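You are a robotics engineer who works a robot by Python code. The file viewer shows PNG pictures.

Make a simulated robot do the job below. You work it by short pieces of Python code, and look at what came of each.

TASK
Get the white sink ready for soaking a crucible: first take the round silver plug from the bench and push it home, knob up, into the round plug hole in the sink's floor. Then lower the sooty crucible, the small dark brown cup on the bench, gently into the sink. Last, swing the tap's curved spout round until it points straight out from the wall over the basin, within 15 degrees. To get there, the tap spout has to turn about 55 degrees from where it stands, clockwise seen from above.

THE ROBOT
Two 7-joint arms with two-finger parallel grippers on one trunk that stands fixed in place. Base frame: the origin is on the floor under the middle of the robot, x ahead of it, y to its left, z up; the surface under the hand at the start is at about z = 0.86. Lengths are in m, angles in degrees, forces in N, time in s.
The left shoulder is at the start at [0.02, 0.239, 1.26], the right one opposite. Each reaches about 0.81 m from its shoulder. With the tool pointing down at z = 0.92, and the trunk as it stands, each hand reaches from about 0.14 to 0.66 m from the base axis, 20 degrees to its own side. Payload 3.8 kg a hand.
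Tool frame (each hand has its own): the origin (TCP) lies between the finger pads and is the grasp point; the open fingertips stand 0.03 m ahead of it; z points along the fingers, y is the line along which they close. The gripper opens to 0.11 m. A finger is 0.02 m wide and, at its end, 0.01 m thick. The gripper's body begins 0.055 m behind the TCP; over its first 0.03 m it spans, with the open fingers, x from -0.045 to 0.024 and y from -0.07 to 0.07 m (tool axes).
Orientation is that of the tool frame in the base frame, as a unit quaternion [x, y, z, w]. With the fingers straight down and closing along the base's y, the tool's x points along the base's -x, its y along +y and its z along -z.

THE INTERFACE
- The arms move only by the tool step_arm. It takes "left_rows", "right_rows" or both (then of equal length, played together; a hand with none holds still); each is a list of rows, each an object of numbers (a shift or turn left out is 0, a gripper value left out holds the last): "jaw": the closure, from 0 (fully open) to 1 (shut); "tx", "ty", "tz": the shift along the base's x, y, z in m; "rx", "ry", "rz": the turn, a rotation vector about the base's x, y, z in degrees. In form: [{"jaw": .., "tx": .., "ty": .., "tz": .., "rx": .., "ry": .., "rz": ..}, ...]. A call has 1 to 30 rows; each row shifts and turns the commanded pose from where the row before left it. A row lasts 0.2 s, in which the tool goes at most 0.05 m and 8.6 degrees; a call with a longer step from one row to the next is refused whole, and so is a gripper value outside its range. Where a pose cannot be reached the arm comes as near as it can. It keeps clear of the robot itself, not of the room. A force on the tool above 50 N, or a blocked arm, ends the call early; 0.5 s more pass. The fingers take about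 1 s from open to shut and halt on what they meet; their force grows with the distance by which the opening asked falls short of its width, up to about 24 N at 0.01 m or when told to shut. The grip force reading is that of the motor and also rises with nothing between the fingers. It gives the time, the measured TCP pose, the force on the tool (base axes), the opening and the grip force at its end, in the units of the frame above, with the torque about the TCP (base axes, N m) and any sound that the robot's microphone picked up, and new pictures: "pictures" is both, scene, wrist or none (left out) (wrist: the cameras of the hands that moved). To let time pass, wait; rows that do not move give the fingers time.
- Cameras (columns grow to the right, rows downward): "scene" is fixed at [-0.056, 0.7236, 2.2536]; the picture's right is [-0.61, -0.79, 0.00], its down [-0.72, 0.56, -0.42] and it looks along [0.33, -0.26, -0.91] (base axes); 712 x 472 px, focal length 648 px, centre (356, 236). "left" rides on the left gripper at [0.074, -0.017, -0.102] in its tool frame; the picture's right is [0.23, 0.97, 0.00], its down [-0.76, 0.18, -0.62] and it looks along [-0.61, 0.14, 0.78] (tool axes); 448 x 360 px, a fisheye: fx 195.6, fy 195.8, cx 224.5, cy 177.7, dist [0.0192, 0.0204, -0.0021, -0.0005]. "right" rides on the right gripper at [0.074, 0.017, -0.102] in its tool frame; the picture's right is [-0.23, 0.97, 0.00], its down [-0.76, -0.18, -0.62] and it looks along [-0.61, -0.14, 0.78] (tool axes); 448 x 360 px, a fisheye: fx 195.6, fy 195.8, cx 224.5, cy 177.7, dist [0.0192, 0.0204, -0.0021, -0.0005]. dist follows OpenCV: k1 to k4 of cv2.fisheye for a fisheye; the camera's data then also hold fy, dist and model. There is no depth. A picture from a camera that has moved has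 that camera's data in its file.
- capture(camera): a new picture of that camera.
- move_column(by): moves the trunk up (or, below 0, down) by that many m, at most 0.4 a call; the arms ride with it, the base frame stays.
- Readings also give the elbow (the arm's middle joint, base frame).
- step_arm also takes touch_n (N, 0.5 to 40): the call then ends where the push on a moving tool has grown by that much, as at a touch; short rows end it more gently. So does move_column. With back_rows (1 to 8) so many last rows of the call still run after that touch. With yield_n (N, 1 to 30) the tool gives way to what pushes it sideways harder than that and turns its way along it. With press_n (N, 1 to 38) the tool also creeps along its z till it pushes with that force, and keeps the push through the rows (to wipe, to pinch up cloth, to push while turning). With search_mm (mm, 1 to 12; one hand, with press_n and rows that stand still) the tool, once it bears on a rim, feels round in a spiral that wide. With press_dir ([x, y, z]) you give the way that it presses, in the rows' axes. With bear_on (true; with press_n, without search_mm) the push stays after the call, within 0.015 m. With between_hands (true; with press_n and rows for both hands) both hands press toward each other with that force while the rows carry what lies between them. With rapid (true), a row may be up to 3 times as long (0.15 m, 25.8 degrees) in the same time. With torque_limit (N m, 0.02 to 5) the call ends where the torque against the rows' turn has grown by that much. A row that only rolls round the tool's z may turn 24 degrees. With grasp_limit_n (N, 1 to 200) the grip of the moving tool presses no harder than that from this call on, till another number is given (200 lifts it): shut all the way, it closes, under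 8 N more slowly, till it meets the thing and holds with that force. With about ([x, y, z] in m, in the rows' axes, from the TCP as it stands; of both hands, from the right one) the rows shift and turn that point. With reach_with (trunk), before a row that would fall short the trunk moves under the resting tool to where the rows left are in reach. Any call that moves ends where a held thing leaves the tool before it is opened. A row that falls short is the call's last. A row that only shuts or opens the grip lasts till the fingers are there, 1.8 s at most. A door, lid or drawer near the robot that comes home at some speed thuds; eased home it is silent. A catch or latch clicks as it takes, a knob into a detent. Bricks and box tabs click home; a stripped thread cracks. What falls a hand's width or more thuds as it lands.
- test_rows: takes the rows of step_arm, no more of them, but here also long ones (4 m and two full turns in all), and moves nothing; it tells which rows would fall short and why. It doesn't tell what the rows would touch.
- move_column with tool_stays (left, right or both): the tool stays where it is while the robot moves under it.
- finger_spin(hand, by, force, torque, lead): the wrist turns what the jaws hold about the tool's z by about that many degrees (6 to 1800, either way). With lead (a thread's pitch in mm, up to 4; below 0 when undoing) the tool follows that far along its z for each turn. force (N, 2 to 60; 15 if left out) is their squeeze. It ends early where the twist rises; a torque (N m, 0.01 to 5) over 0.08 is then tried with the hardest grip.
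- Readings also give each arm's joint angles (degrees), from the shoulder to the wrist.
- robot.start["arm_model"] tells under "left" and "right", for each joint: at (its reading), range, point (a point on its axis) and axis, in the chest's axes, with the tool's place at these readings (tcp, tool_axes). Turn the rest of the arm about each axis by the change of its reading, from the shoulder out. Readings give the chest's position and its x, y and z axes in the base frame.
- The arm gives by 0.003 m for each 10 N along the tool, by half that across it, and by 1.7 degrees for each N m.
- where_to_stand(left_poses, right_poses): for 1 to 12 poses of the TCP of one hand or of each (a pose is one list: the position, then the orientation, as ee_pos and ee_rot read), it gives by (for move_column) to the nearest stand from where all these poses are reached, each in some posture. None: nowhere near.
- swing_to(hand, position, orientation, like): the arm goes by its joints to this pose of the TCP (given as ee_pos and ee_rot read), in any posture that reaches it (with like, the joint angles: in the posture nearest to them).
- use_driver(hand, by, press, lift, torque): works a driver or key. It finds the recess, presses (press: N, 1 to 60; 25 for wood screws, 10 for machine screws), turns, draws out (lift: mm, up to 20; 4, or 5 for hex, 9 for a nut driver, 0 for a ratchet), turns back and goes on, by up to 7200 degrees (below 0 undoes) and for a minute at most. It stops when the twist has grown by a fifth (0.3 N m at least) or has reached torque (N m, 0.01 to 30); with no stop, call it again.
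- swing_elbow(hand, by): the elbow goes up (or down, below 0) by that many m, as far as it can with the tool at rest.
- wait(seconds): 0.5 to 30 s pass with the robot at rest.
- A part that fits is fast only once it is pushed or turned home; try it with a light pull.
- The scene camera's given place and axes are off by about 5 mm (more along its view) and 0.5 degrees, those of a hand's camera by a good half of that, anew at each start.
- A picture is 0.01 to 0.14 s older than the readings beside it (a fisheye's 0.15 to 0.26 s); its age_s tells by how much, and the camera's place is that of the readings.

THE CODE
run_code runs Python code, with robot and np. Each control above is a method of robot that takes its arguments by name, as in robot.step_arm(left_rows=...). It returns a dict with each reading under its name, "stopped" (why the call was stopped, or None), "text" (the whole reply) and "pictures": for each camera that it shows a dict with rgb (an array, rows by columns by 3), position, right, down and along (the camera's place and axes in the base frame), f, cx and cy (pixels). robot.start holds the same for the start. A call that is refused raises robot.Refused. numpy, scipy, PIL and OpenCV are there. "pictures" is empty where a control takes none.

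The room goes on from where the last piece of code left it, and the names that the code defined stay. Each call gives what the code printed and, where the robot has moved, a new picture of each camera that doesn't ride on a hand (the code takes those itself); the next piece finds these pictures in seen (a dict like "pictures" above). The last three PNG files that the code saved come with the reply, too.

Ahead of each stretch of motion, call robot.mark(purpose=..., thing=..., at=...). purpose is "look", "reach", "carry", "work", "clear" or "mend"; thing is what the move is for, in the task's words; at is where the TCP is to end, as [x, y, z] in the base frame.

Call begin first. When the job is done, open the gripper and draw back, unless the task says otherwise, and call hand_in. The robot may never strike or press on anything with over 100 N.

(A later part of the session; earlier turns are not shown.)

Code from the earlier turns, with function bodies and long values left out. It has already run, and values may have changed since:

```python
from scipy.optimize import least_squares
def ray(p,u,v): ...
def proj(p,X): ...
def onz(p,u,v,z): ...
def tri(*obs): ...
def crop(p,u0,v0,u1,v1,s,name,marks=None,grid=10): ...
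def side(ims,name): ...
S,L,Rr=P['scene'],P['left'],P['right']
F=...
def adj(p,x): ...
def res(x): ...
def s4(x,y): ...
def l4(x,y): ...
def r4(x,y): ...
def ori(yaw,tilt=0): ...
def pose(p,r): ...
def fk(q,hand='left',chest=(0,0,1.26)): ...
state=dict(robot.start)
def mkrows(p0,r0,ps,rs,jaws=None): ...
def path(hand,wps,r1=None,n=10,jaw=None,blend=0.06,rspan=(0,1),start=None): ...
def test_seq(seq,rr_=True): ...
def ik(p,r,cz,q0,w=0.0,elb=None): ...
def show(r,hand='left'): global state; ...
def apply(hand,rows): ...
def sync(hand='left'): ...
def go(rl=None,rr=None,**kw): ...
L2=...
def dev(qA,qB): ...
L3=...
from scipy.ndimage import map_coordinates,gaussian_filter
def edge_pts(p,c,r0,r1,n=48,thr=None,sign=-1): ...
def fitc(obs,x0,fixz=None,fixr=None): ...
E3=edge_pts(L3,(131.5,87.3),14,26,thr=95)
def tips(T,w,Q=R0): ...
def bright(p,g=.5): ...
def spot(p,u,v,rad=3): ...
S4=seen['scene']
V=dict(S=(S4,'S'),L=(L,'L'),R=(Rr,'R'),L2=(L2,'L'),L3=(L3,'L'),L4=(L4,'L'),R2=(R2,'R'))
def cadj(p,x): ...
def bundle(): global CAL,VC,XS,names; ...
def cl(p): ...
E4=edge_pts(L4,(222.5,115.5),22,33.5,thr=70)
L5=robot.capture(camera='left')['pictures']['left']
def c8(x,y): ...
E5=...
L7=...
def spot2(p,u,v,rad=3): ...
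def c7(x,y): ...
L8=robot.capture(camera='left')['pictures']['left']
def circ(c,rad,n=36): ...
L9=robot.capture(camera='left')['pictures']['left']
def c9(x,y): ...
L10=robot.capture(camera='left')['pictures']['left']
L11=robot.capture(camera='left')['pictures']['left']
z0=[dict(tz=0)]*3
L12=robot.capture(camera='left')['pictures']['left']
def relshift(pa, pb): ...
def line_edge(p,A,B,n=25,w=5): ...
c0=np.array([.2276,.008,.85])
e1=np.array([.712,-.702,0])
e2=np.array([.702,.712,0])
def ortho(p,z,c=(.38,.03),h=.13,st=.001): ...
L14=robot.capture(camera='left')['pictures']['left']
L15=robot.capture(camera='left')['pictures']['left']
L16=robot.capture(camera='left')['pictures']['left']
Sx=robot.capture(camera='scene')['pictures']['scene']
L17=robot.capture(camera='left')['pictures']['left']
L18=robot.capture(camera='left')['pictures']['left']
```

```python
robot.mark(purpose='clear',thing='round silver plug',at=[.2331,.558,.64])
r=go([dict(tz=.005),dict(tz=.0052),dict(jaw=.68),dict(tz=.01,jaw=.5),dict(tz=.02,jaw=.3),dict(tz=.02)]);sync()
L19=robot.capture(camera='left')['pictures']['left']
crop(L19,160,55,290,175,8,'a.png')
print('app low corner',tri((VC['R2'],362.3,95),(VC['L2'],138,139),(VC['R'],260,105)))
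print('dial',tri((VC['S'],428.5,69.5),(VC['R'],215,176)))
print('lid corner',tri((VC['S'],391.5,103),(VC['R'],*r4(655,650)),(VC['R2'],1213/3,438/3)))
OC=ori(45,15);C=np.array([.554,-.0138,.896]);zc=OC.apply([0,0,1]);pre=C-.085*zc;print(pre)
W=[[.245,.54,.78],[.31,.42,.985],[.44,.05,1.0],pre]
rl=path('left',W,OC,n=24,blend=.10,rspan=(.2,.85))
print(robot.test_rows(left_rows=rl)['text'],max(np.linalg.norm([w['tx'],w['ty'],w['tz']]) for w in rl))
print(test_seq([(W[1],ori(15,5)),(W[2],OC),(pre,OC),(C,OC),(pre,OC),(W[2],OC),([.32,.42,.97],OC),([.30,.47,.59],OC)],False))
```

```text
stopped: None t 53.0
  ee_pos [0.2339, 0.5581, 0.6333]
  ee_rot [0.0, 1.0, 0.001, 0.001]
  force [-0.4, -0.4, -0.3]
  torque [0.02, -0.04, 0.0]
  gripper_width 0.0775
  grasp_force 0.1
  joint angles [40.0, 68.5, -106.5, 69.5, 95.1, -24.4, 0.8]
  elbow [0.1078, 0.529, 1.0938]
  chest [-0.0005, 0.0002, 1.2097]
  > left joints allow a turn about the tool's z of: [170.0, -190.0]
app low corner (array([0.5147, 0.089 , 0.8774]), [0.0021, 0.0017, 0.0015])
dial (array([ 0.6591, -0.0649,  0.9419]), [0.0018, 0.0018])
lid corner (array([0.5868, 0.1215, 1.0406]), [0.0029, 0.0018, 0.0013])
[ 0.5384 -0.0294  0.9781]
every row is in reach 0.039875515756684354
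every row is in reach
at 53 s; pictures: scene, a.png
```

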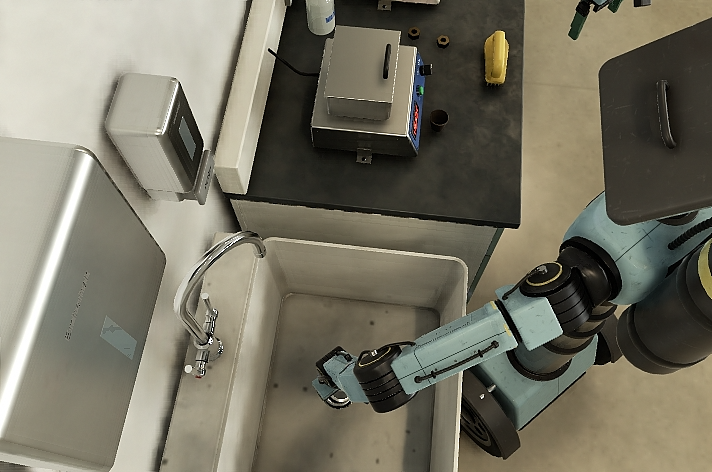

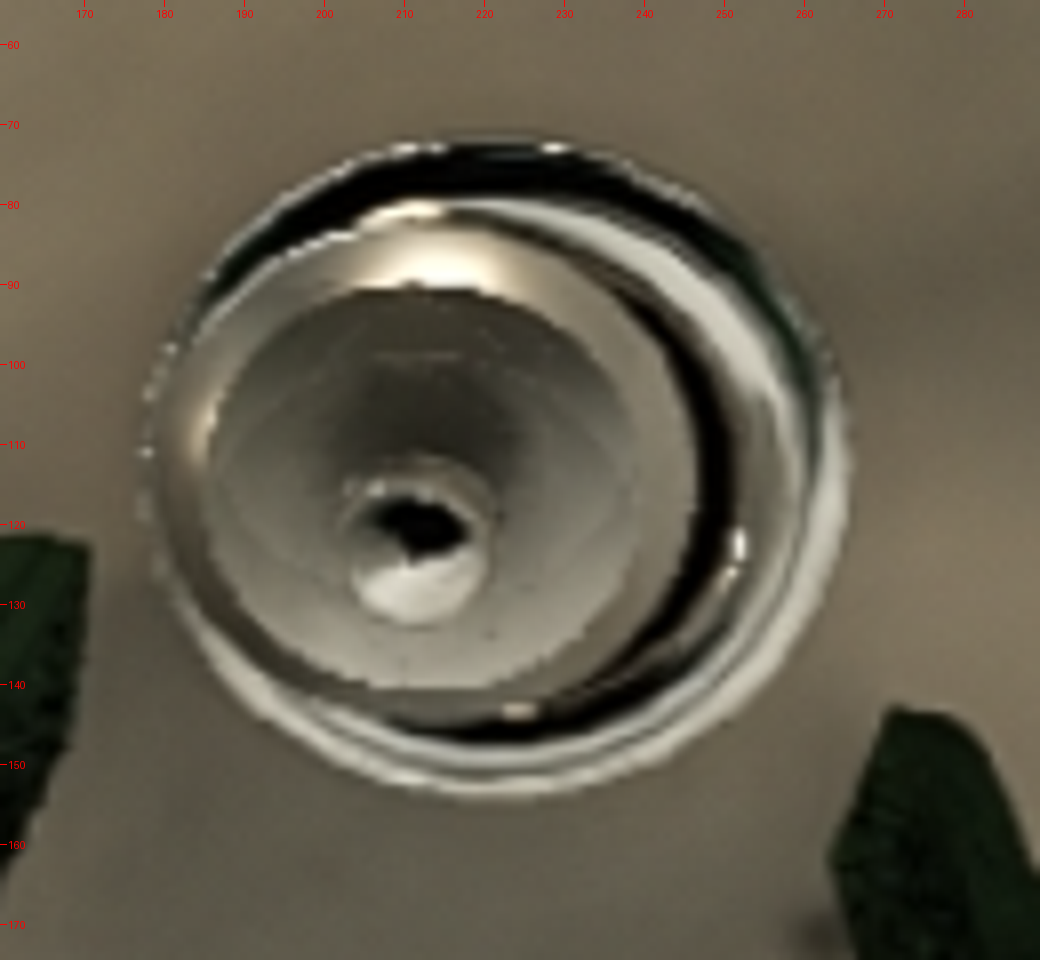

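```python
for nm,p in dict(L8=L8,L9=L9,L10=L10,L12=L12,L14=L14,L16=L16,L19=L19).items():
    V[nm]=(p,'L')
    for n in 'ADEC'+('B' if nm in('L8',) else ''):
        if nm=='L19' and n=='C':continue
        F[n][nm]=spot2(p,*proj(cl(p),XS[n]),4)
bundle()
def c19(x,y):return(160+x/8-.5,55+y/8-.5)
Eo19=np.array([c19(*p) for p in[(500,135),(600,152),(700,205),(790,295),(838,385),(852,470),(838,570),(790,660),(710,738),(610,787),(500,800),(390,783),(280,730),(195,650),(150,560),(138,470),(160,360),(220,260),(310,183),(410,145)]])
Ep19=np.array([c19(*p) for p in[(420,218),(510,235),(590,280),(660,360),(692,430),(697,500),(672,590),(620,660),(540,708),(450,722),(370,716),(280,685),(200,615),(160,530),(158,440),(190,345),(250,275),(330,232)]])
Ei19=np.array([c19(*p) for p in[(420,285),(500,297),(570,340),(620,405),(640,490),(620,575),(560,650),(490,683),(420,690),(340,675),(270,628),(222,560),(208,480),(222,405),(270,335),(340,295)]])
p=VC['L19']
for z in[.542,.545,.548,.551,.554,.557]:print(z,*[fitc([(p,E)],[.233,.555,z,.033],fixz=z) for E in(Eo19,Ep19,Ei19)])
for z in[.57,.575]:print(onz(p,*c19(418,552),z))
print(fitc([(VC['L4'],E4),(VC['L3'],E3),(cl(L5),E5)],[.378,.022,.865,.033]))
obs=[(VC[v],line_edge(VC[v],c0+.06*e1,c0+.24*e1)) for v in ['L4','L3','L2','L','R']]
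for z in[.85,.853]:print(z,[np.median([(onz(p,*uv,z)-c0)@e2 for uv in E]).round(4) for p,E in obs])
crop(bright(L19,.6),170,65,275,160,10,'a.png')
```

```text
174.38014553916682 [[-0.0007  0.0063  0.0084 -0.0047  0.001   0.0072]
 [ 0.0034  0.0049  0.0007 -0.0025  0.0009  0.0096]
 [-0.0008  0.0006  0.0015 -0.0021 -0.0015  0.006 ]] [-0.0002  0.0006  0.0002  0.022  -0.0628  0.0256  0.0468]
A [0.2411 0.4659 0.5495]
B [0.2917 0.6244 0.5475]
C [0.3472 0.6845 0.5427]
D [0.1197 0.6706 0.5471]
hole [0.2334 0.5592 0.5482]
ledge [0.6571 0.594  0.8544]
benchc [0.2269 0.0079 0.8451]
green [ 0.6271 -0.0129  0.9327]
nut1 [ 0.7491 -0.2034  0.8652]
nut2 [ 0.8198 -0.1601  0.8644]
knob [0.3825 0.0238 0.8772]
disc [0.3812 0.0236 0.8578]
cruc [ 0.5538 -0.0136  0.8978]
appc [0.537  0.1135 0.9544]
E [0.3225 0.3773 0.548 ]
0.542 (array([0.2374, 0.5594, 0.542 , 0.0473]), np.float64(0.39)) (array([0.2382, 0.5501, 0.5414, 0.0359]), np.float64(0.44)) (array([0.2394, 0.5501, 0.542 , 0.0289]), np.float64(0.3))
0.545 (array([0.2362, 0.5592, 0.545 , 0.0466]), np.float64(0.38)) (array([0.237 , 0.55  , 0.5449, 0.0353]), np.float64(0.44)) (array([0.2382, 0.55  , 0.545 , 0.0284]), np.float64(0.29))
0.548 (array([0.2351, 0.559 , 0.5484, 0.0459]), np.float64(0.38)) (array([0.2359, 0.5499, 0.548 , 0.0348]), np.float64(0.43)) (array([0.237 , 0.5499, 0.5453, 0.028 ]), np.float64(0.29))
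0.551 (array([0.2339, 0.5588, 0.5508, 0.0451]), np.float64(0.37)) (array([0.2347, 0.5498, 0.551 , 0.0342]), np.float64(0.42)) (array([0.2359, 0.5498, 0.551 , 0.0275]), np.float64(0.28))
0.554 (array([0.2328, 0.5585, 0.5603, 0.0444]), np.float64(0.37)) (array([0.2336, 0.5497, 0.5571, 0.0337]), np.float64(0.42)) (array([0.2347, 0.5497, 0.5555, 0.0271]), np.float64(0.28))
0.557 (array([0.2317, 0.5583, 0.5566, 0.0437]), np.float64(0.36)) (array([0.2324, 0.5497, 0.557 , 0.0331]), np.float64(0.41)) (array([0.2335, 0.5496, 0.557 , 0.0266]), np.float64(0.27))
[0.2352 0.5501 0.57  ]
[0.233  0.5499 0.575 ]
(array([0.3817, 0.0236, 0.8608, 0.0337]), np.float64(0.79))
0.85 [np.float64(0.0013), np.float64(0.0006), np.float64(0.0005), np.float64(0.0004), np.float64(0.0008)]
0.853 [np.float64(0.0021), np.float64(0.002), np.float64(0.002), np.float64(0.0022), np.float64(0.0014)]
at 53 s; pictures: a.png
```

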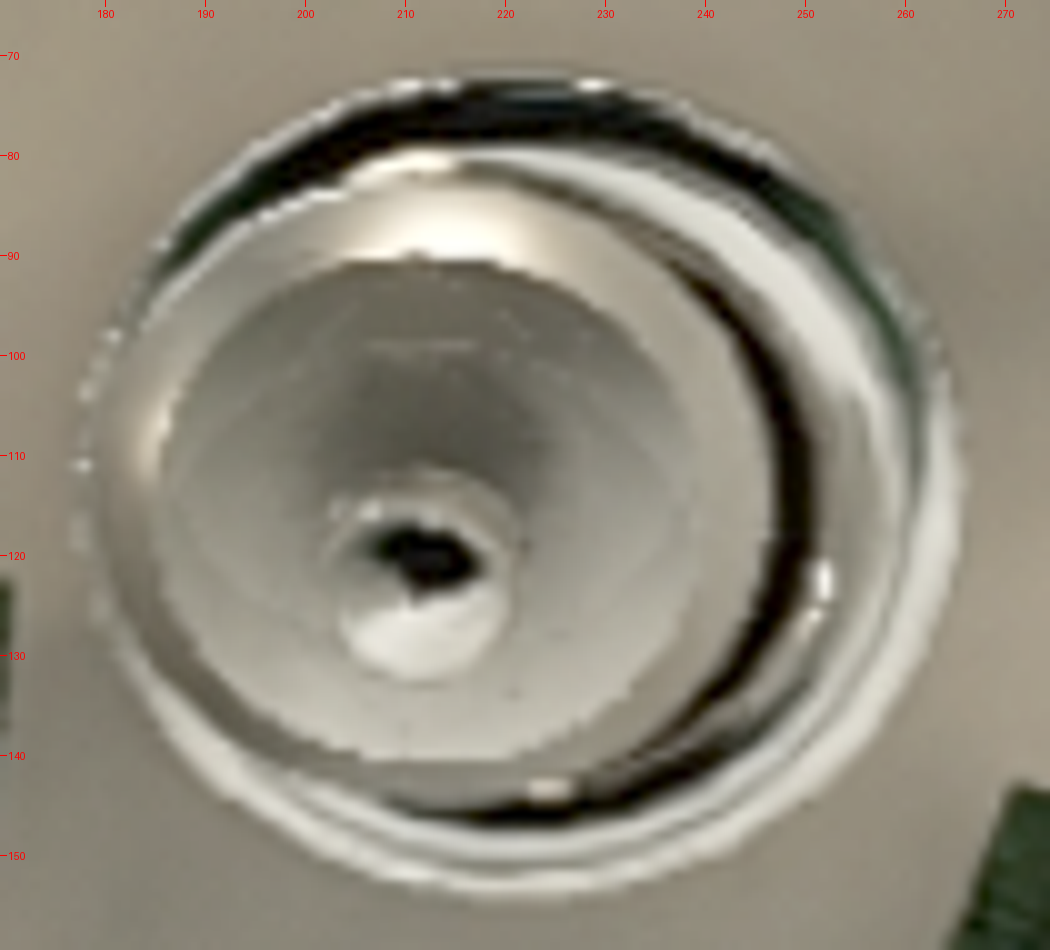

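```python
for nm in['L9','L10','L12','L14','L16']:F['C'].pop(nm,None)
bundle()
def hp(a,m):
    a=np.log(np.clip(a.mean(2),5,255));f=lambda s:gaussian_filter(a*m,s)/np.maximum(gaussian_filter(m*1.,s),1e-6)
    return (f(1.5)-f(7))*m
c_=(.38,.02);h=.1;xs=np.arange(-h,h,.001);X,Y=np.meshgrid(c_[0]+xs,c_[1]+xs,indexing='ij')
PP=np.stack([X,Y,X*0+.85],2)-c0
m=(PP@e1>.015)&(PP@e2>.015)&(np.hypot(X-.3815,Y-.023)>.05)&(X<.385)
for a,b in[('L4','L3'),('L4','L2'),('L3','R2'),('L2','R2'),('L4','R2')]:
    sc=[]
    zs=np.arange(.84,.87,.002)
    for z in zs:
        A=hp(ortho(VC[a],z,c_,h),m);B=hp(ortho(VC[b],z,c_,h),m);sc.append((A*B).sum()/np.sqrt((A*A).sum()*(B*B).sum()))
    print(a,b,zs[np.argmax(sc)],np.round(sc,2))
side([crop(bright(L,.45),60,50,96,88,12,None),crop(bright(L2,.45),94,56,134,96,12,None),crop(bright(L3,.45),105,60,160,115,9,None)],'a.png')
side([crop(bright(L7,.6),215,45,275,105,11,None),crop(bright(L8,.6),215,50,285,115,10,None)],'b.png')
```

```text
85.46361279061863 [[-0.002   0.007   0.0101 -0.004   0.0021  0.0076]
 [ 0.0035  0.0048  0.0006 -0.0031  0.0002  0.0088]
 [-0.0009  0.0005  0.0014 -0.0025 -0.0011  0.0058]] [-0.0002  0.0006  0.0002  0.0223 -0.063   0.0255  0.0466]
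A [0.2417 0.4653 0.5485]
B [0.292  0.6236 0.5485]
C [0.3466 0.6789 0.5488]
D [0.1199 0.67   0.5477]
hole [0.2338 0.5587 0.5485]
ledge [0.6567 0.5931 0.8549]
benchc [0.2271 0.0078 0.8458]
green [ 0.6267 -0.0129  0.9337]
nut1 [ 0.7483 -0.2032  0.8664]
nut2 [ 0.8187 -0.16    0.8657]
knob [0.3825 0.0237 0.8776]
disc [0.3813 0.0235 0.8583]
cruc [ 0.5536 -0.0137  0.8986]
appc [0.5367 0.1133 0.955 ]
E [0.3231 0.3767 0.5477]
L4 L3 0.856 [0.18 0.24 0.31 0.38 0.46 0.53 0.6  0.64 0.66 0.66 0.64 0.6  0.54 0.48
 0.42 0.37]
L4 L2 0.856 [0.13 0.17 0.24 0.31 0.4  0.48 0.55 0.61 0.63 0.61 0.57 0.5  0.42 0.35
 0.29 0.24]
L3 R2 0.858 [-0.06 -0.01  0.04  0.08  0.13  0.21  0.31  0.42  0.49  0.51  0.45  0.34
  0.23  0.16  0.11  0.09]
L2 R2 0.856 [-0.03  0.01  0.05  0.07  0.1   0.18  0.3   0.44  0.52  0.51  0.42  0.29
  0.17  0.1   0.06  0.03]
L4 R2 0.858 [0.08 0.21 0.29 0.35 0.41 0.48 0.55 0.6  0.63 0.64 0.62 0.59 0.54 0.48
 0.43 0.37]
at 53 s; pictures: a.png, b.png
```

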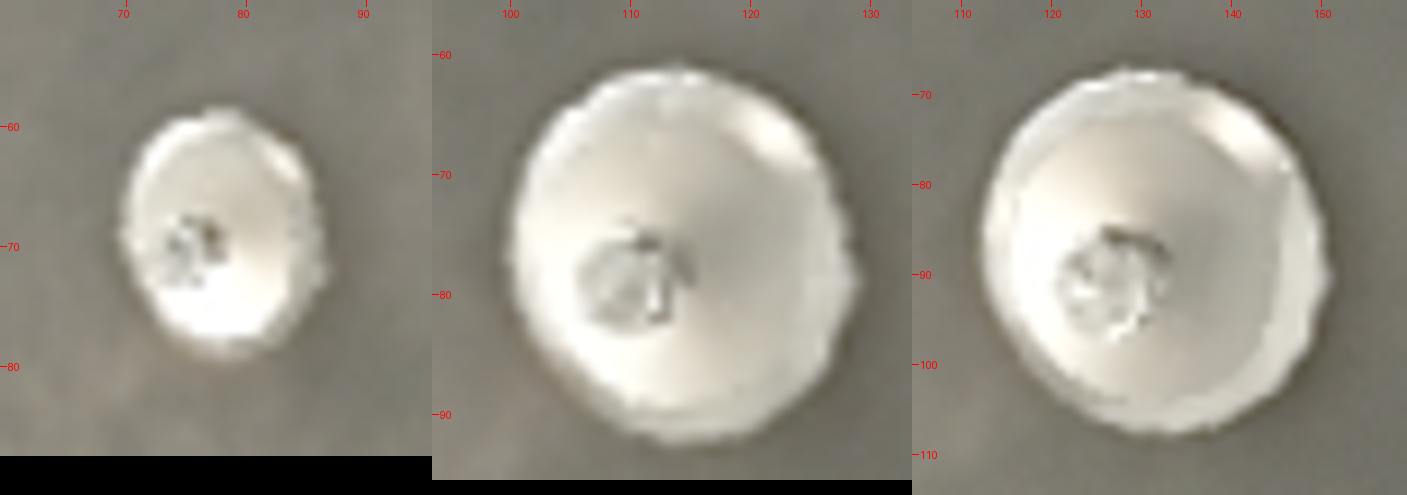

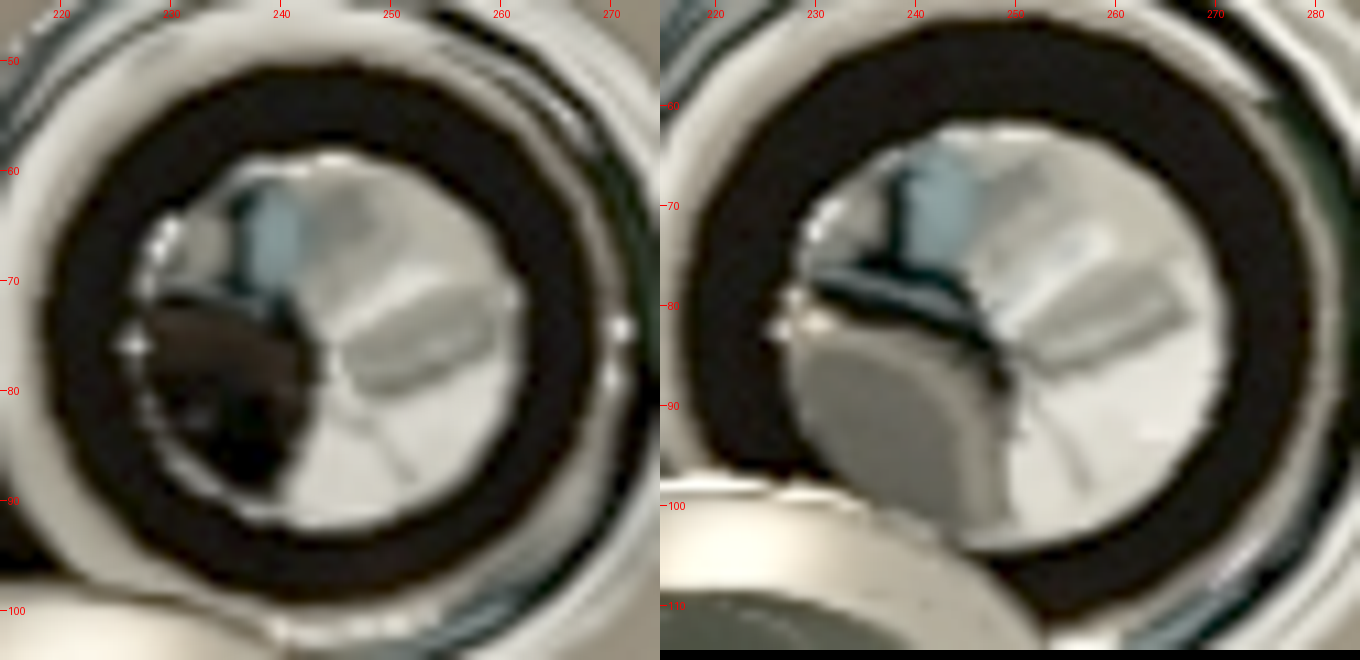

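```python
T19=np.array(state['left_ee_pos'])
pc=fitc([(cl(L19),Ep19)],[.233,.555,.552,.034],fixr=.034)[0];hc=fitc([(cl(L19),Eo19)],[.233,.555,.548,.046],fixr=.0458)[0]
print(pc,hc,T19)
robot.mark(purpose='mend',thing='round silver plug',at=[float(pc[0]-.001),float(pc[1]-.0008),.59])
sync()
G=np.array([pc[0]-.001,pc[1]-.0008,pc[2]+.038])
r=go(path('left',[G+[0,0,.02],G],n=5,jaw=.68,blend=.01))
L20=robot.capture(camera='left')['pictures']['left']
side([crop(L5,160,75,280,190,6,None),crop(L20,160,75,290,190,6,None)],'a.png')
```

```text
[0.233  0.5496 0.5546 0.034 ] [0.2337 0.5587 0.5505 0.046 ] [0.2339 0.5581 0.6333]
stopped: None t 54.5
  ee_pos [0.231, 0.5474, 0.5939]
  ee_rot [0.001, 1.0, 0.001, 0.001]
  force [-0.1, -0.4, 0.4]
  torque [0.0, -0.02, 0.01]
  gripper_width 0.0352
  grasp_force 0.0
  joint angles [34.3, 61.5, -103.9, 60.5, 100.5, -22.2, -4.4]
  elbow [0.116, 0.5095, 1.0593]
  chest [-0.0004, 0.0003, 1.2097]
  > left joints allow a turn about the tool's z of: [170.0, -210.0]
at 54 s; pictures: scene, a.png
```

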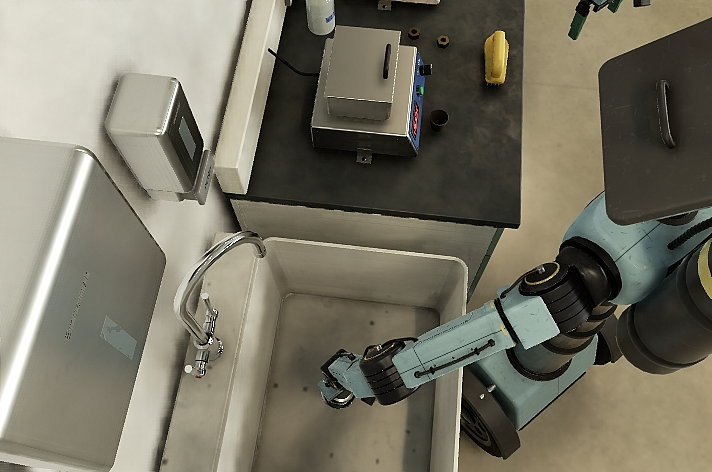

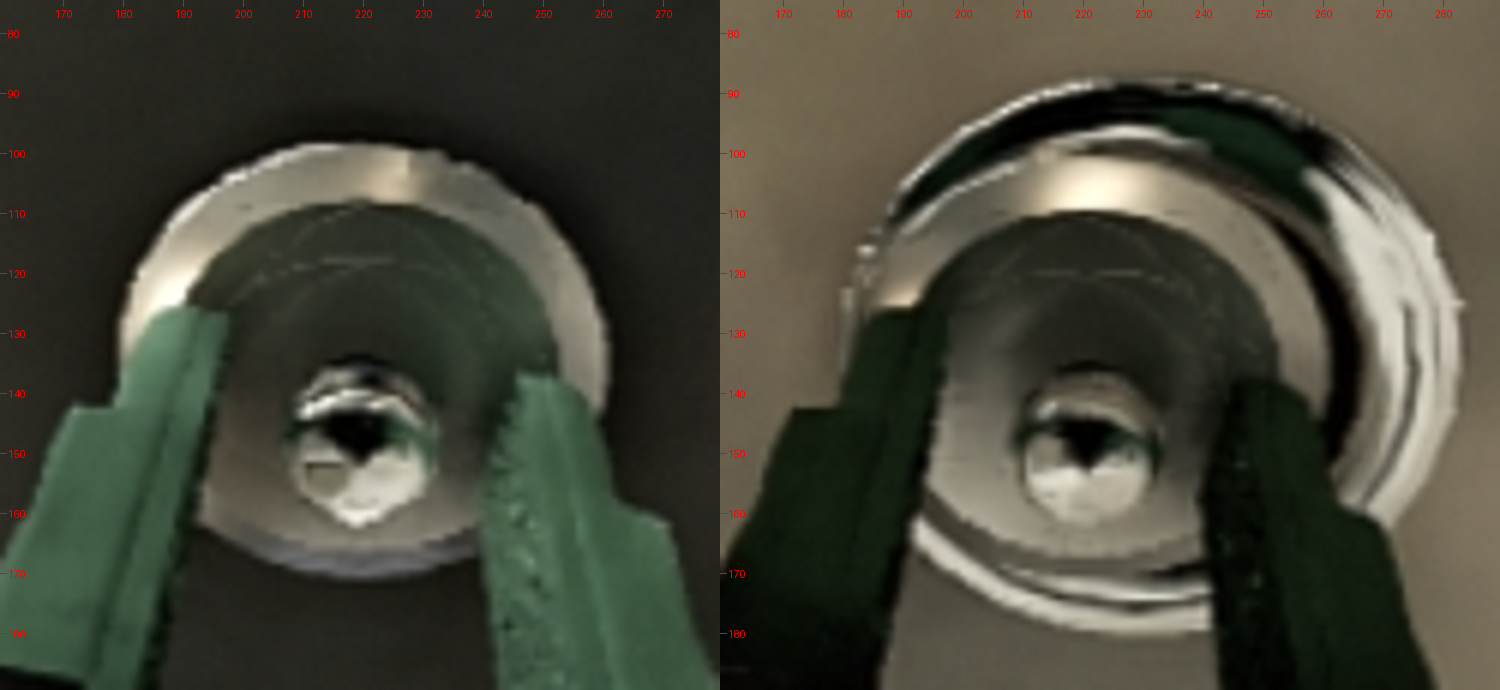

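```python
robot.mark(purpose='mend',thing='round silver plug',at=[.2332,.558,.60])
r=go([dict(tx=.001,ty=.001,tz=-.0012,jaw=.75),dict(jaw=1.0)])
L21=robot.capture(camera='left')['pictures']['left']
r=go([dict(tz=.012),dict(tz=.015,ty=.004),dict(tz=.005,tx=.0007,ty=.0055),dict(tz=-.01),dict(tz=-.012)]+z0)
L22=robot.capture(camera='left')['pictures']['left']
side([crop(L21,160,70,290,190,6,None),crop(L22,160,70,280,190,6,None)],'a.png')
crop(L22,150,60,300,190,7,'b.png')
def relshift(pa,pb):
    ns='ADE'
    Xs=[onz(cl(pa),*spot2(pa,*proj(cl(pa),XS[n]),4),.548) for n in ns]
    uv=[spot2(pb,*proj(cl(pb),XS[n]),4) for n in ns]
    o=least_squares(lambda d:np.concatenate([proj(cl(pa),X-d)-q for X,q in zip(Xs,uv)]),np.zeros(3),x_scale=.001)
    return o.x,np.std(o.fun).round(2)
print(relshift(L11,L21),relshift(L11,L22))
```

```text
stopped: None t 55.2
  ee_pos [0.2323, 0.5485, 0.5933]
  ee_rot [0.0, 1.0, 0.001, 0.001]
  force [-0.3, -0.4, 0.2]
  torque [0.04, 0.01, 0.03]
  gripper_width 0.019
  grasp_force 23.9
  joint angles [33.9, 61.2, -103.3, 59.6, 101.4, -22.5, -5.6]
  elbow [0.1154, 0.5097, 1.056]
  chest [-0.0004, 0.0003, 1.2097]
  > left joints allow a turn about the tool's z of: [160.0, -210.0]
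stopped: None t 56.9
  ee_pos [0.2316, 0.5577, 0.6026]
  ee_rot [0.001, 1.0, 0.001, 0.001]
  force [-0.3, -0.4, -0.3]
  torque [-0.02, 0.0, -0.02]
  gripper_width 0.019
  grasp_force 23.9
  joint angles [35.3, 62.7, -104.5, 60.2, 104.0, -22.9, -8.1]
  elbow [0.1134, 0.5121, 1.068]
  chest [-0.0004, 0.0004, 1.2102]
  > left joints allow a turn about the tool's z of: [160.0, -210.0]
(array([-0.002 , -0.0082,  0.0066]), np.float64(0.23)) (array([-0.0015,  0.0015,  0.0166]), np.float64(0.24))
at 57 s; pictures: scene, a.png, b.png
```

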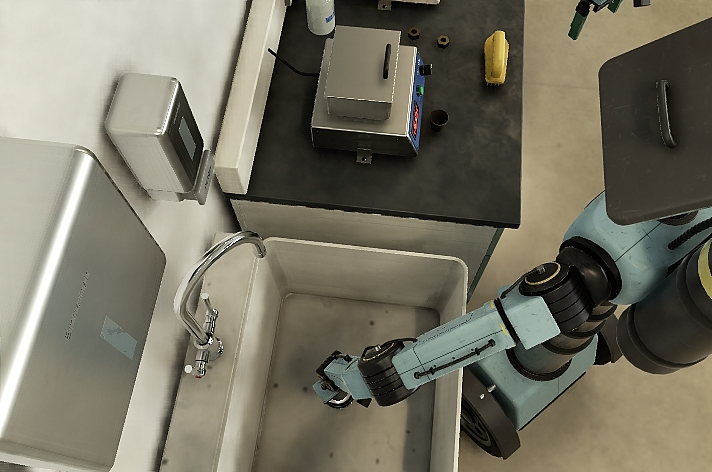

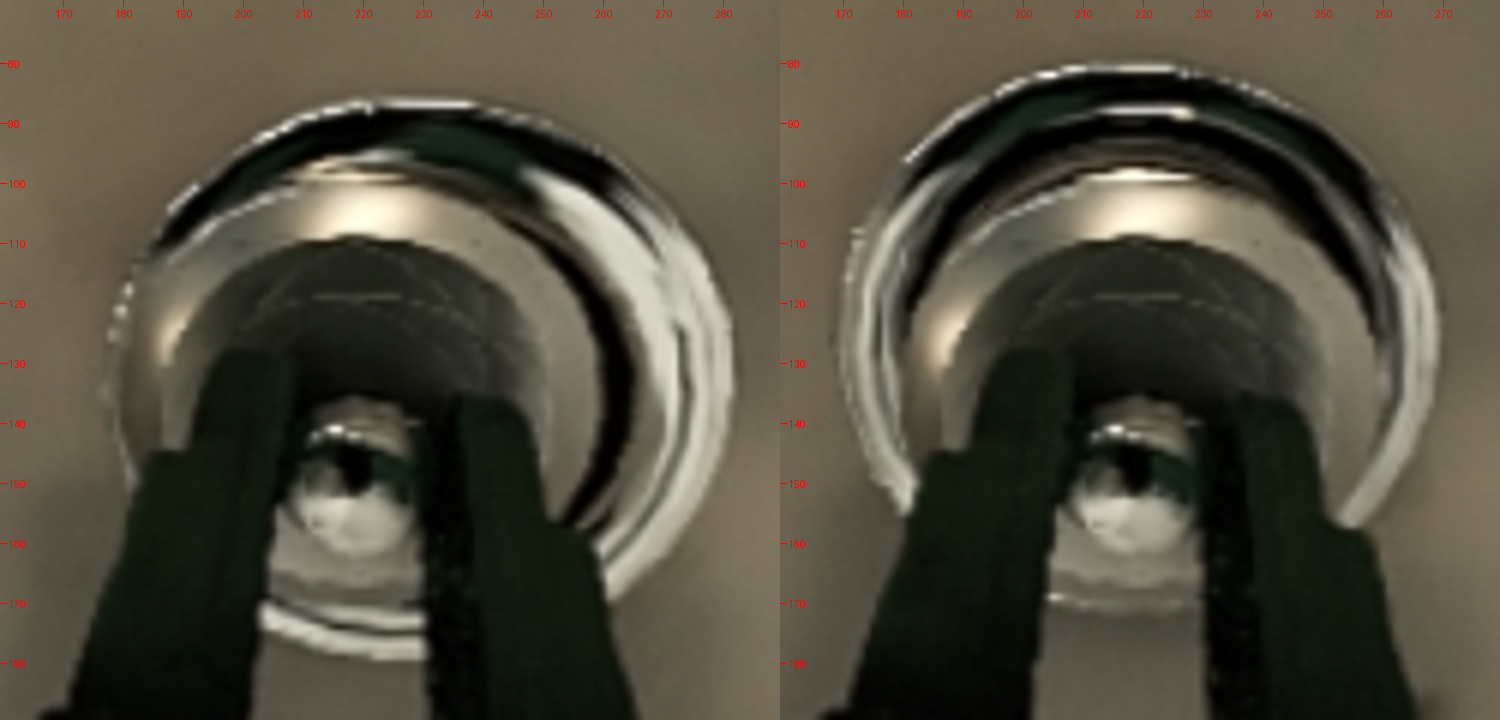

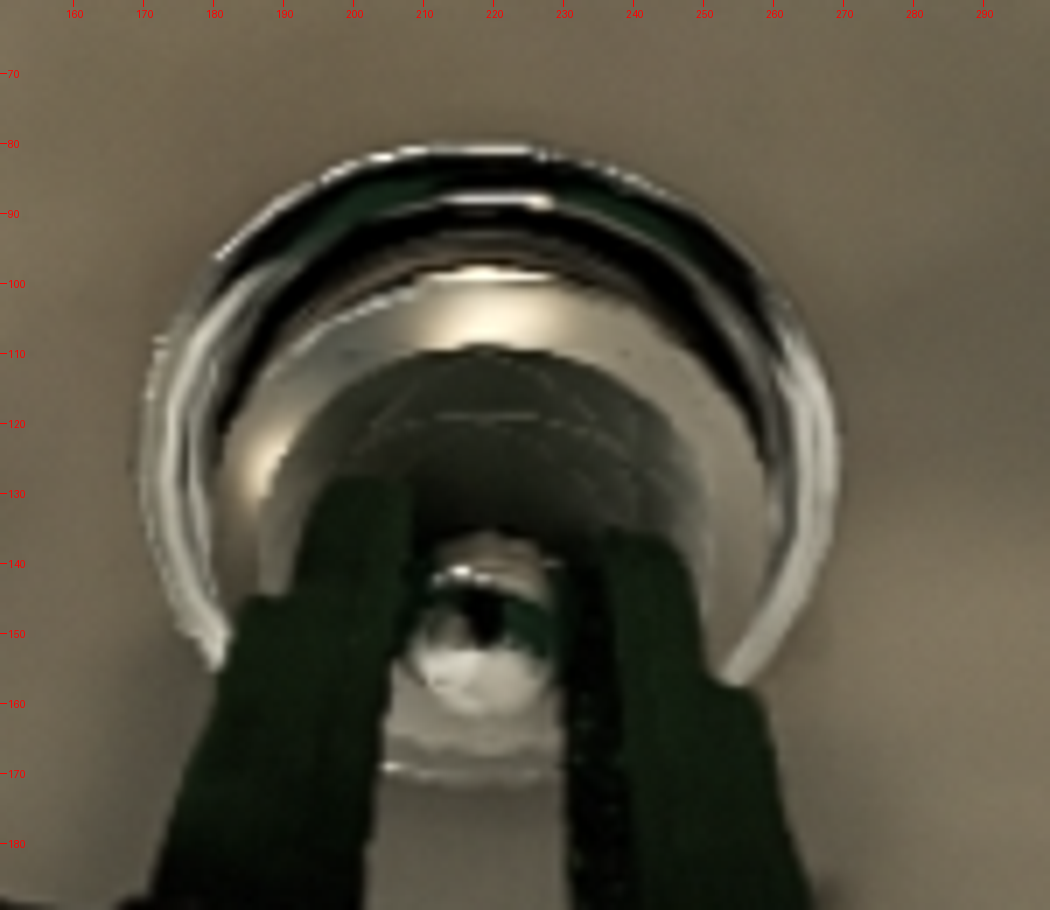

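```python
robot.mark(purpose='work',thing='round silver plug',at=[.2328,.5572,.59])
r=go([dict(tx=.0007,ty=-.0011,tz=-.004),dict(tz=-.004)])
r=go([dict(tz=0)]*10,press_n=20)
L23=robot.capture(camera='left')['pictures']['left'];print(relshift(L11,L23))
fz=r['left_force'][2];dz=(fz-3)/3100
r=go([dict(tz=dz/2)]*2+z0)
L24=robot.capture(camera='left')['pictures']['left'];print(relshift(L11,L24))
side([crop(L23,160,70,280,190,6,None),crop(L24,160,70,280,190,6,None)],'a.png')
```

```text
stopped: None t 57.6
  ee_pos [0.2323, 0.557, 0.5963]
  ee_rot [0.0, 1.0, 0.001, 0.001]
  force [0.4, -0.3, -0.1]
  torque [-0.01, -0.02, 0.0]
  gripper_width 0.019
  grasp_force 24.0
  joint angles [34.0, 61.2, -103.4, 57.9, 105.6, -22.9, -10.0]
  elbow [0.1161, 0.5082, 1.0562]
  chest [-0.0004, 0.0004, 1.2102]
  > left joints allow a turn about the tool's z of: [160.0, -210.0]
stopped: None t 59.8
  ee_pos [0.2335, 0.558, 0.5903]
  ee_rot [0.0, 1.0, 0.001, 0.002]
  force [-2.1, -2.2, 18.9]
  torque [-0.06, -0.03, -0.01]
  gripper_width 0.019
  grasp_force 24.0
  joint angles [32.3, 59.6, -101.4, 54.9, 107.8, -23.3, -13.1]
  elbow [0.1131, 0.5016, 1.0446]
  chest [-0.001, -0.0014, 1.2102]
  > left joints allow a turn about the tool's z of: [160.0, -210.0]
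(array([-0.0007,  0.0007,  0.0031]), np.float64(0.19))
stopped: None t 60.9
  ee_pos [0.2335, 0.5579, 0.5904]
  ee_rot [0.0, 1.0, 0.001, 0.002]
  force [-0.2, 1.0, 4.7]
  torque [-0.05, -0.01, 0.0]
  gripper_width 0.019
  grasp_force 23.7
  joint angles [32.5, 59.9, -101.7, 55.5, 107.1, -23.1, -12.3]
  elbow [0.1158, 0.5021, 1.0493]
  chest [0.0005, -0.0014, 1.2104]
  > left joints allow a turn about the tool's z of: [160.0, -210.0]
(array([-0.0007,  0.0008,  0.003 ]), np.float64(0.23))
at 61 s; pictures: scene, a.png
```

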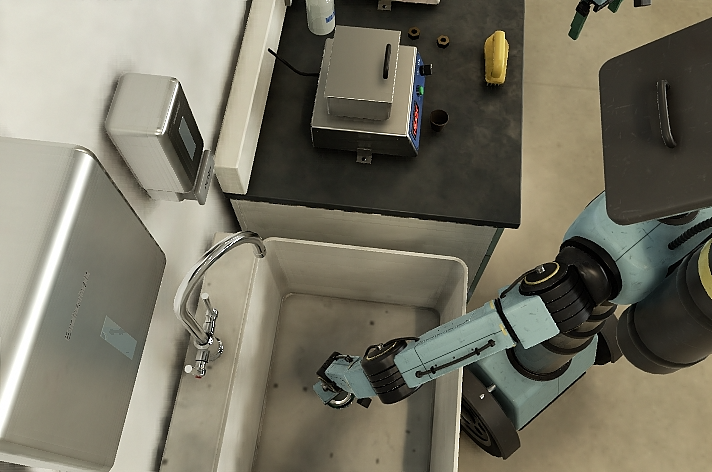

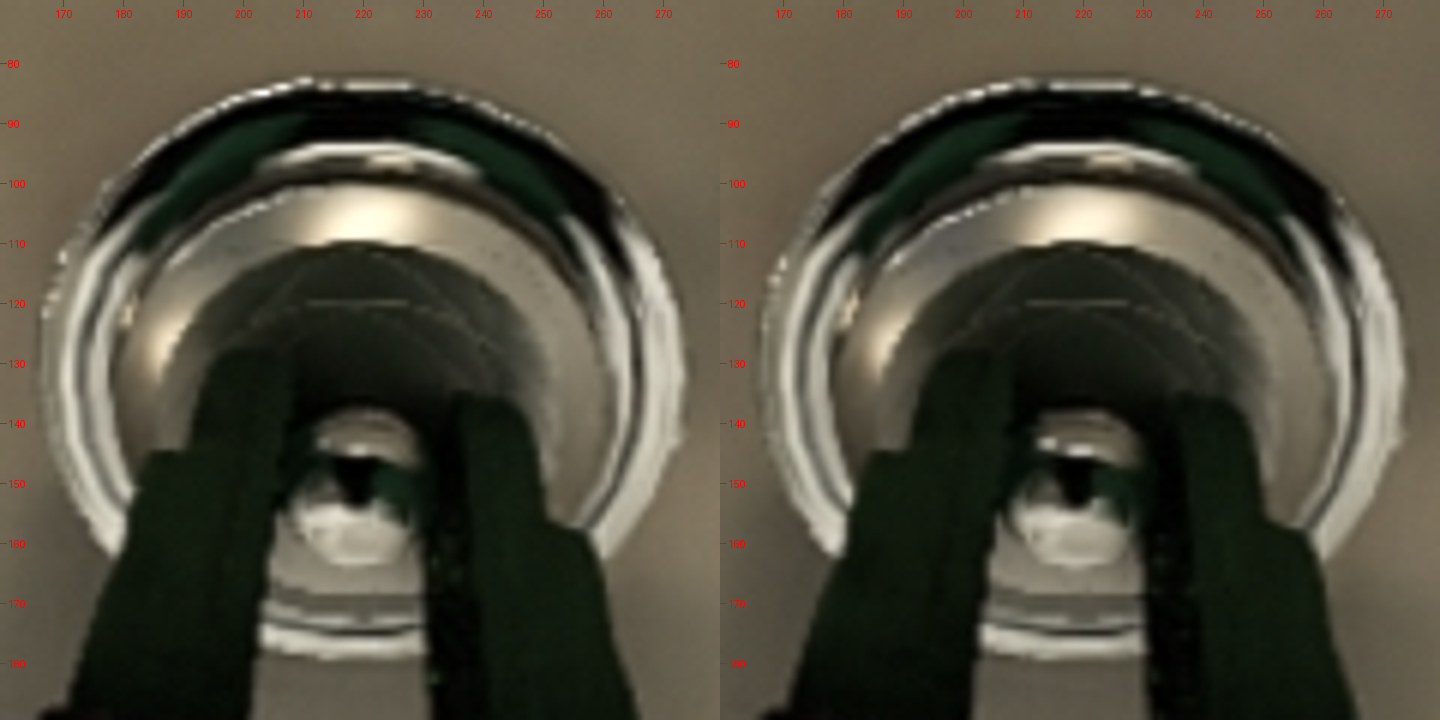

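```python
def brief(r):print(r['time'],r['left_ee_pos'],r['left_force'],r['left_torque'],r['stopped'],[l for l in r['text'].split('\n') if 'sound' in l or 'heard' in l])
z5=[dict(tz=0)]*5
for dz in[.0015,.0004,.0004]:
    r=robot.step_arm(left_rows=[dict(tz=dz)]+z5);state=r;brief(r)
    Lx=robot.capture(camera='left')['pictures']['left'];print(relshift(L24,Lx))
    if r['left_force'][2]<-1.6:break
side([crop(L24,160,70,280,190,6,None),crop(Lx,160,70,280,190,6,None)],'a.png')
```

```text
62.2 [0.2331, 0.5579, 0.5904] [1.6, 0.4, 2.4] [-0.05, -0.03, 0.0] None []
(array([-0.0003, -0.0002, -0.    ]), np.float64(0.06))
63.5 [0.233, 0.5578, 0.5904] [-0.2, 0.2, 0.0] [-0.02, -0.02, 0.0] None []
(array([-0.0006, -0.0001,  0.0001]), np.float64(0.07))
64.8 [0.2318, 0.5581, 0.5916] [-0.7, 0.1, 0.5] [0.0, -0.01, 0.03] None []
(array([-0.0013,  0.0006,  0.001 ]), np.float64(0.04))
at 65 s; pictures: scene, a.png
```

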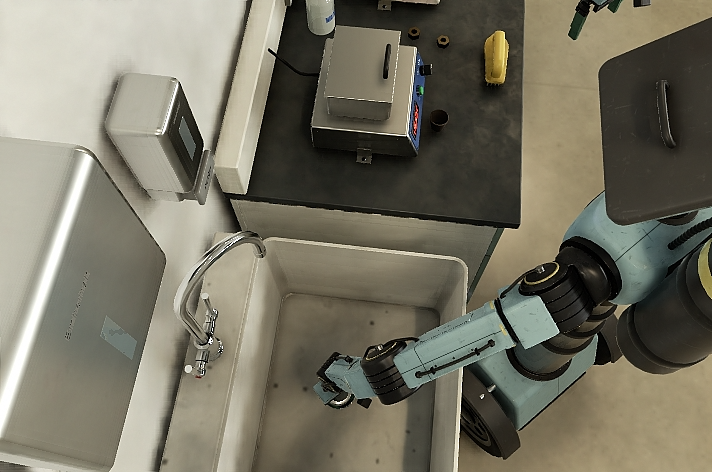

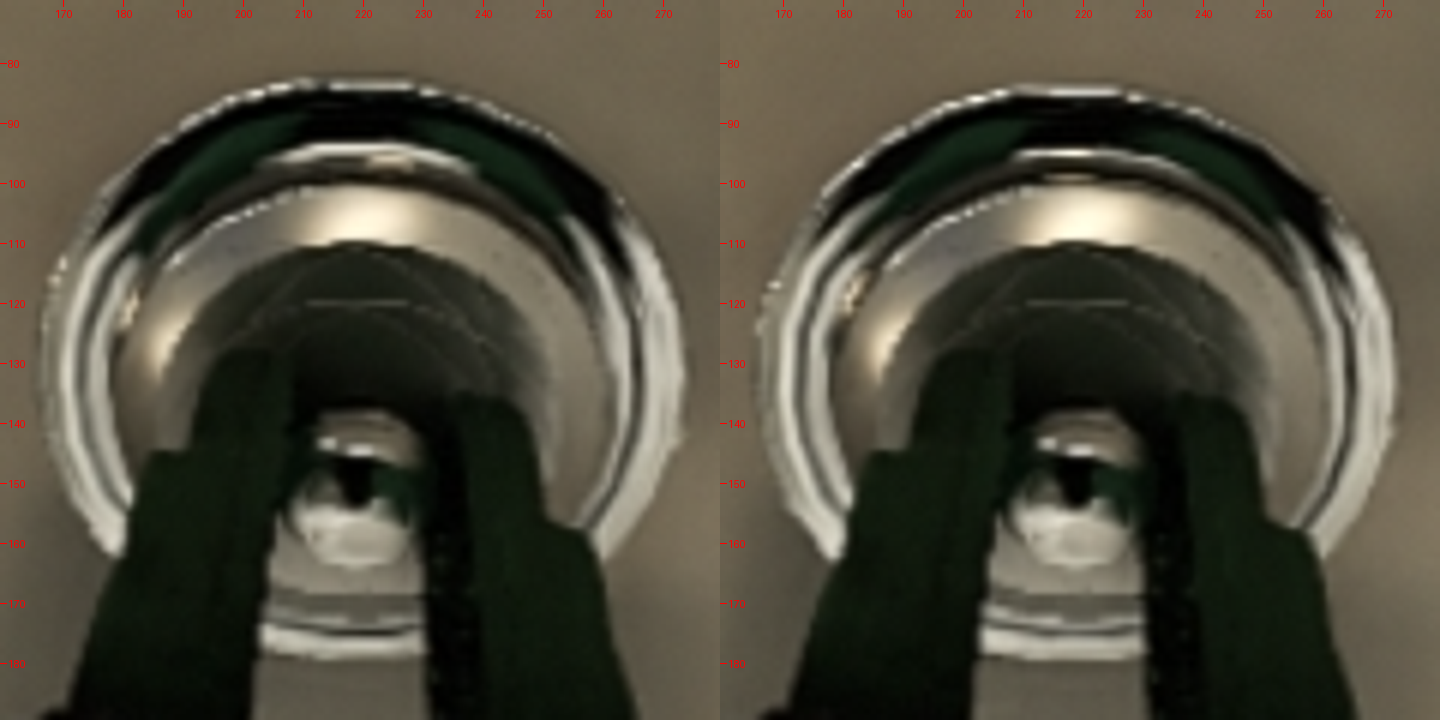

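```python
robot.mark(purpose='work',thing='round silver plug',at=[.233,.5575,.587])
r=go([dict(ty=-.001,tz=-.0005)])
r=go([dict(tz=0)]*10,press_n=37)
L25=robot.capture(camera='left')['pictures']['left'];print(relshift(L11,L25),relshift(L24,L25),relshift(L11,L18),relshift(L11,L10))
side([crop(L11,160,70,280,190,6,None),crop(L25,160,70,280,190,6,None)],'a.png')
```

```text
stopped: None t 65.3
  ee_pos [0.2318, 0.5576, 0.5896]
  ee_rot [0.001, 1.0, 0.001, 0.001]
  force [0.4, 1.0, 0.7]
  torque [-0.04, 0.01, -0.02]
  gripper_width 0.019
  grasp_force 24.0
  joint angles [32.6, 60.1, -101.9, 56.0, 106.5, -22.9, -11.6]
  elbow [0.1153, 0.5031, 1.0501]
  chest [0.0006, -0.0011, 1.2104]
  > left joints allow a turn about the tool's z of: [160.0, -210.0]
stopped: None t 67.7
  ee_pos [0.2324, 0.5583, 0.5876]
  ee_rot [0.0, 1.0, 0.0, 0.0]
  force [-5.1, -8.3, 39.3]
  torque [-0.2, 0.14, -0.13]
  gripper_width 0.0194
  grasp_force 24.1
  joint angles [30.9, 58.6, -99.4, 52.8, 109.1, -24.2, -15.5]
  elbow [0.1171, 0.5024, 1.043]
  chest [-0.0024, -0.0034, 1.2102]
  > left joints allow a turn about the tool's z of: [150.0, -210.0]
(array([-0.0013,  0.0001,  0.0001]), np.float64(0.14)) (array([-0.0007, -0.0007, -0.0029]), np.float64(0.09)) (array([-0.0006, -0.0004,  0.    ]), np.float64(0.17)) (array([-0.0008,  0.0002,  0.0052]), np.float64(0.08))
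at 68 s; pictures: scene, a.png
```

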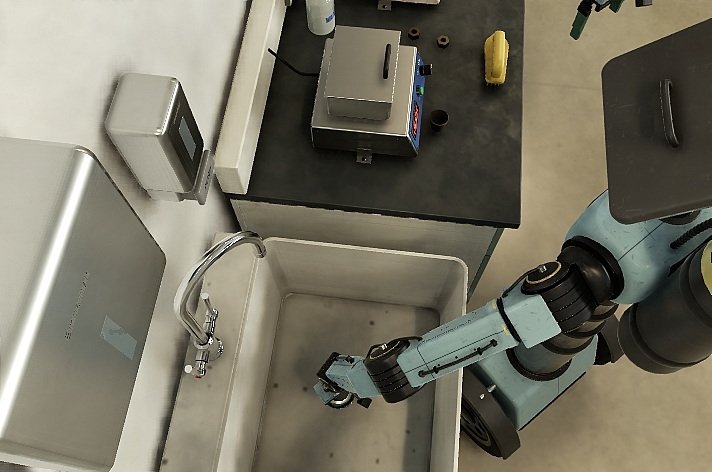

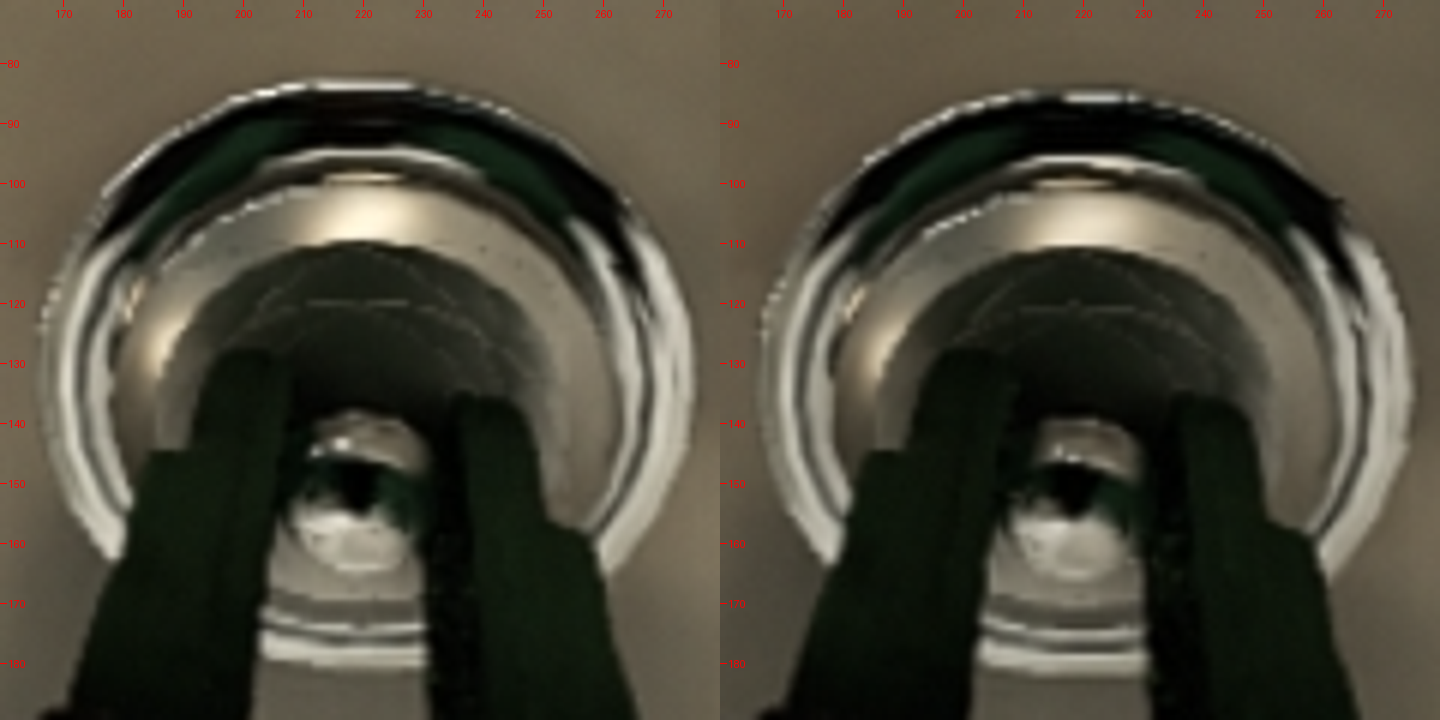

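```python
robot.mark(purpose='clear',thing='round silver plug',at=[.2325,.558,.635])
r=robot.step_arm(left_rows=[dict(tz=.006),dict(tz=.0055)]+z0);brief(r)
fz=r['left_force'][2]
if fz>2:
    r=robot.step_arm(left_rows=[dict(tz=(fz-1)/2900)]+z0[:2]);brief(r)
r=go([dict(jaw=.785),dict(tz=.004),dict(tz=.008),dict(tz=.015,jaw=.6),dict(tz=.02,jaw=.3)]);sync()
L26=robot.capture(camera='left')['pictures']['left']
crop(L26,160,55,290,175,8,'a.png')
```

```text
68.8 [0.2325, 0.5583, 0.5877] [0.9, -0.8, 1.7] [-0.03, 0.04, 0.01] None []
stopped: stopped in row 2 (left hand): the force on the tool passed its limit at 79 N (the readings are from after the stop); the commanded pose is now the measured one t 69.7
  ee_pos [0.2321, 0.5587, 0.5878]
  ee_rot [0.0, 1.0, 0.0, 0.0]
  force [-0.1, 0.7, -0.3]
  torque [-0.01, -0.01, -0.05]
  gripper_width 0.0241
  grasp_force 0.0
  joint angles [31.5, 59.4, -100.3, 54.6, 107.1, -23.6, -13.0]
  elbow [0.1085, 0.5049, 1.0464]
  chest [0.0008, -0.0012, 1.2109]
  > left joints allow a turn about the tool's z of: [160.0, -210.0]
  > stops so far: 1, the hardest at 79 N
  > stopped in row 2 (left hand): the force on the tool passed its limit at 79 N (the readings are from after the stop); the commanded pose is now the measured one
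at 70 s; hardest force stop 79 N; pictures: scene, a.png
```

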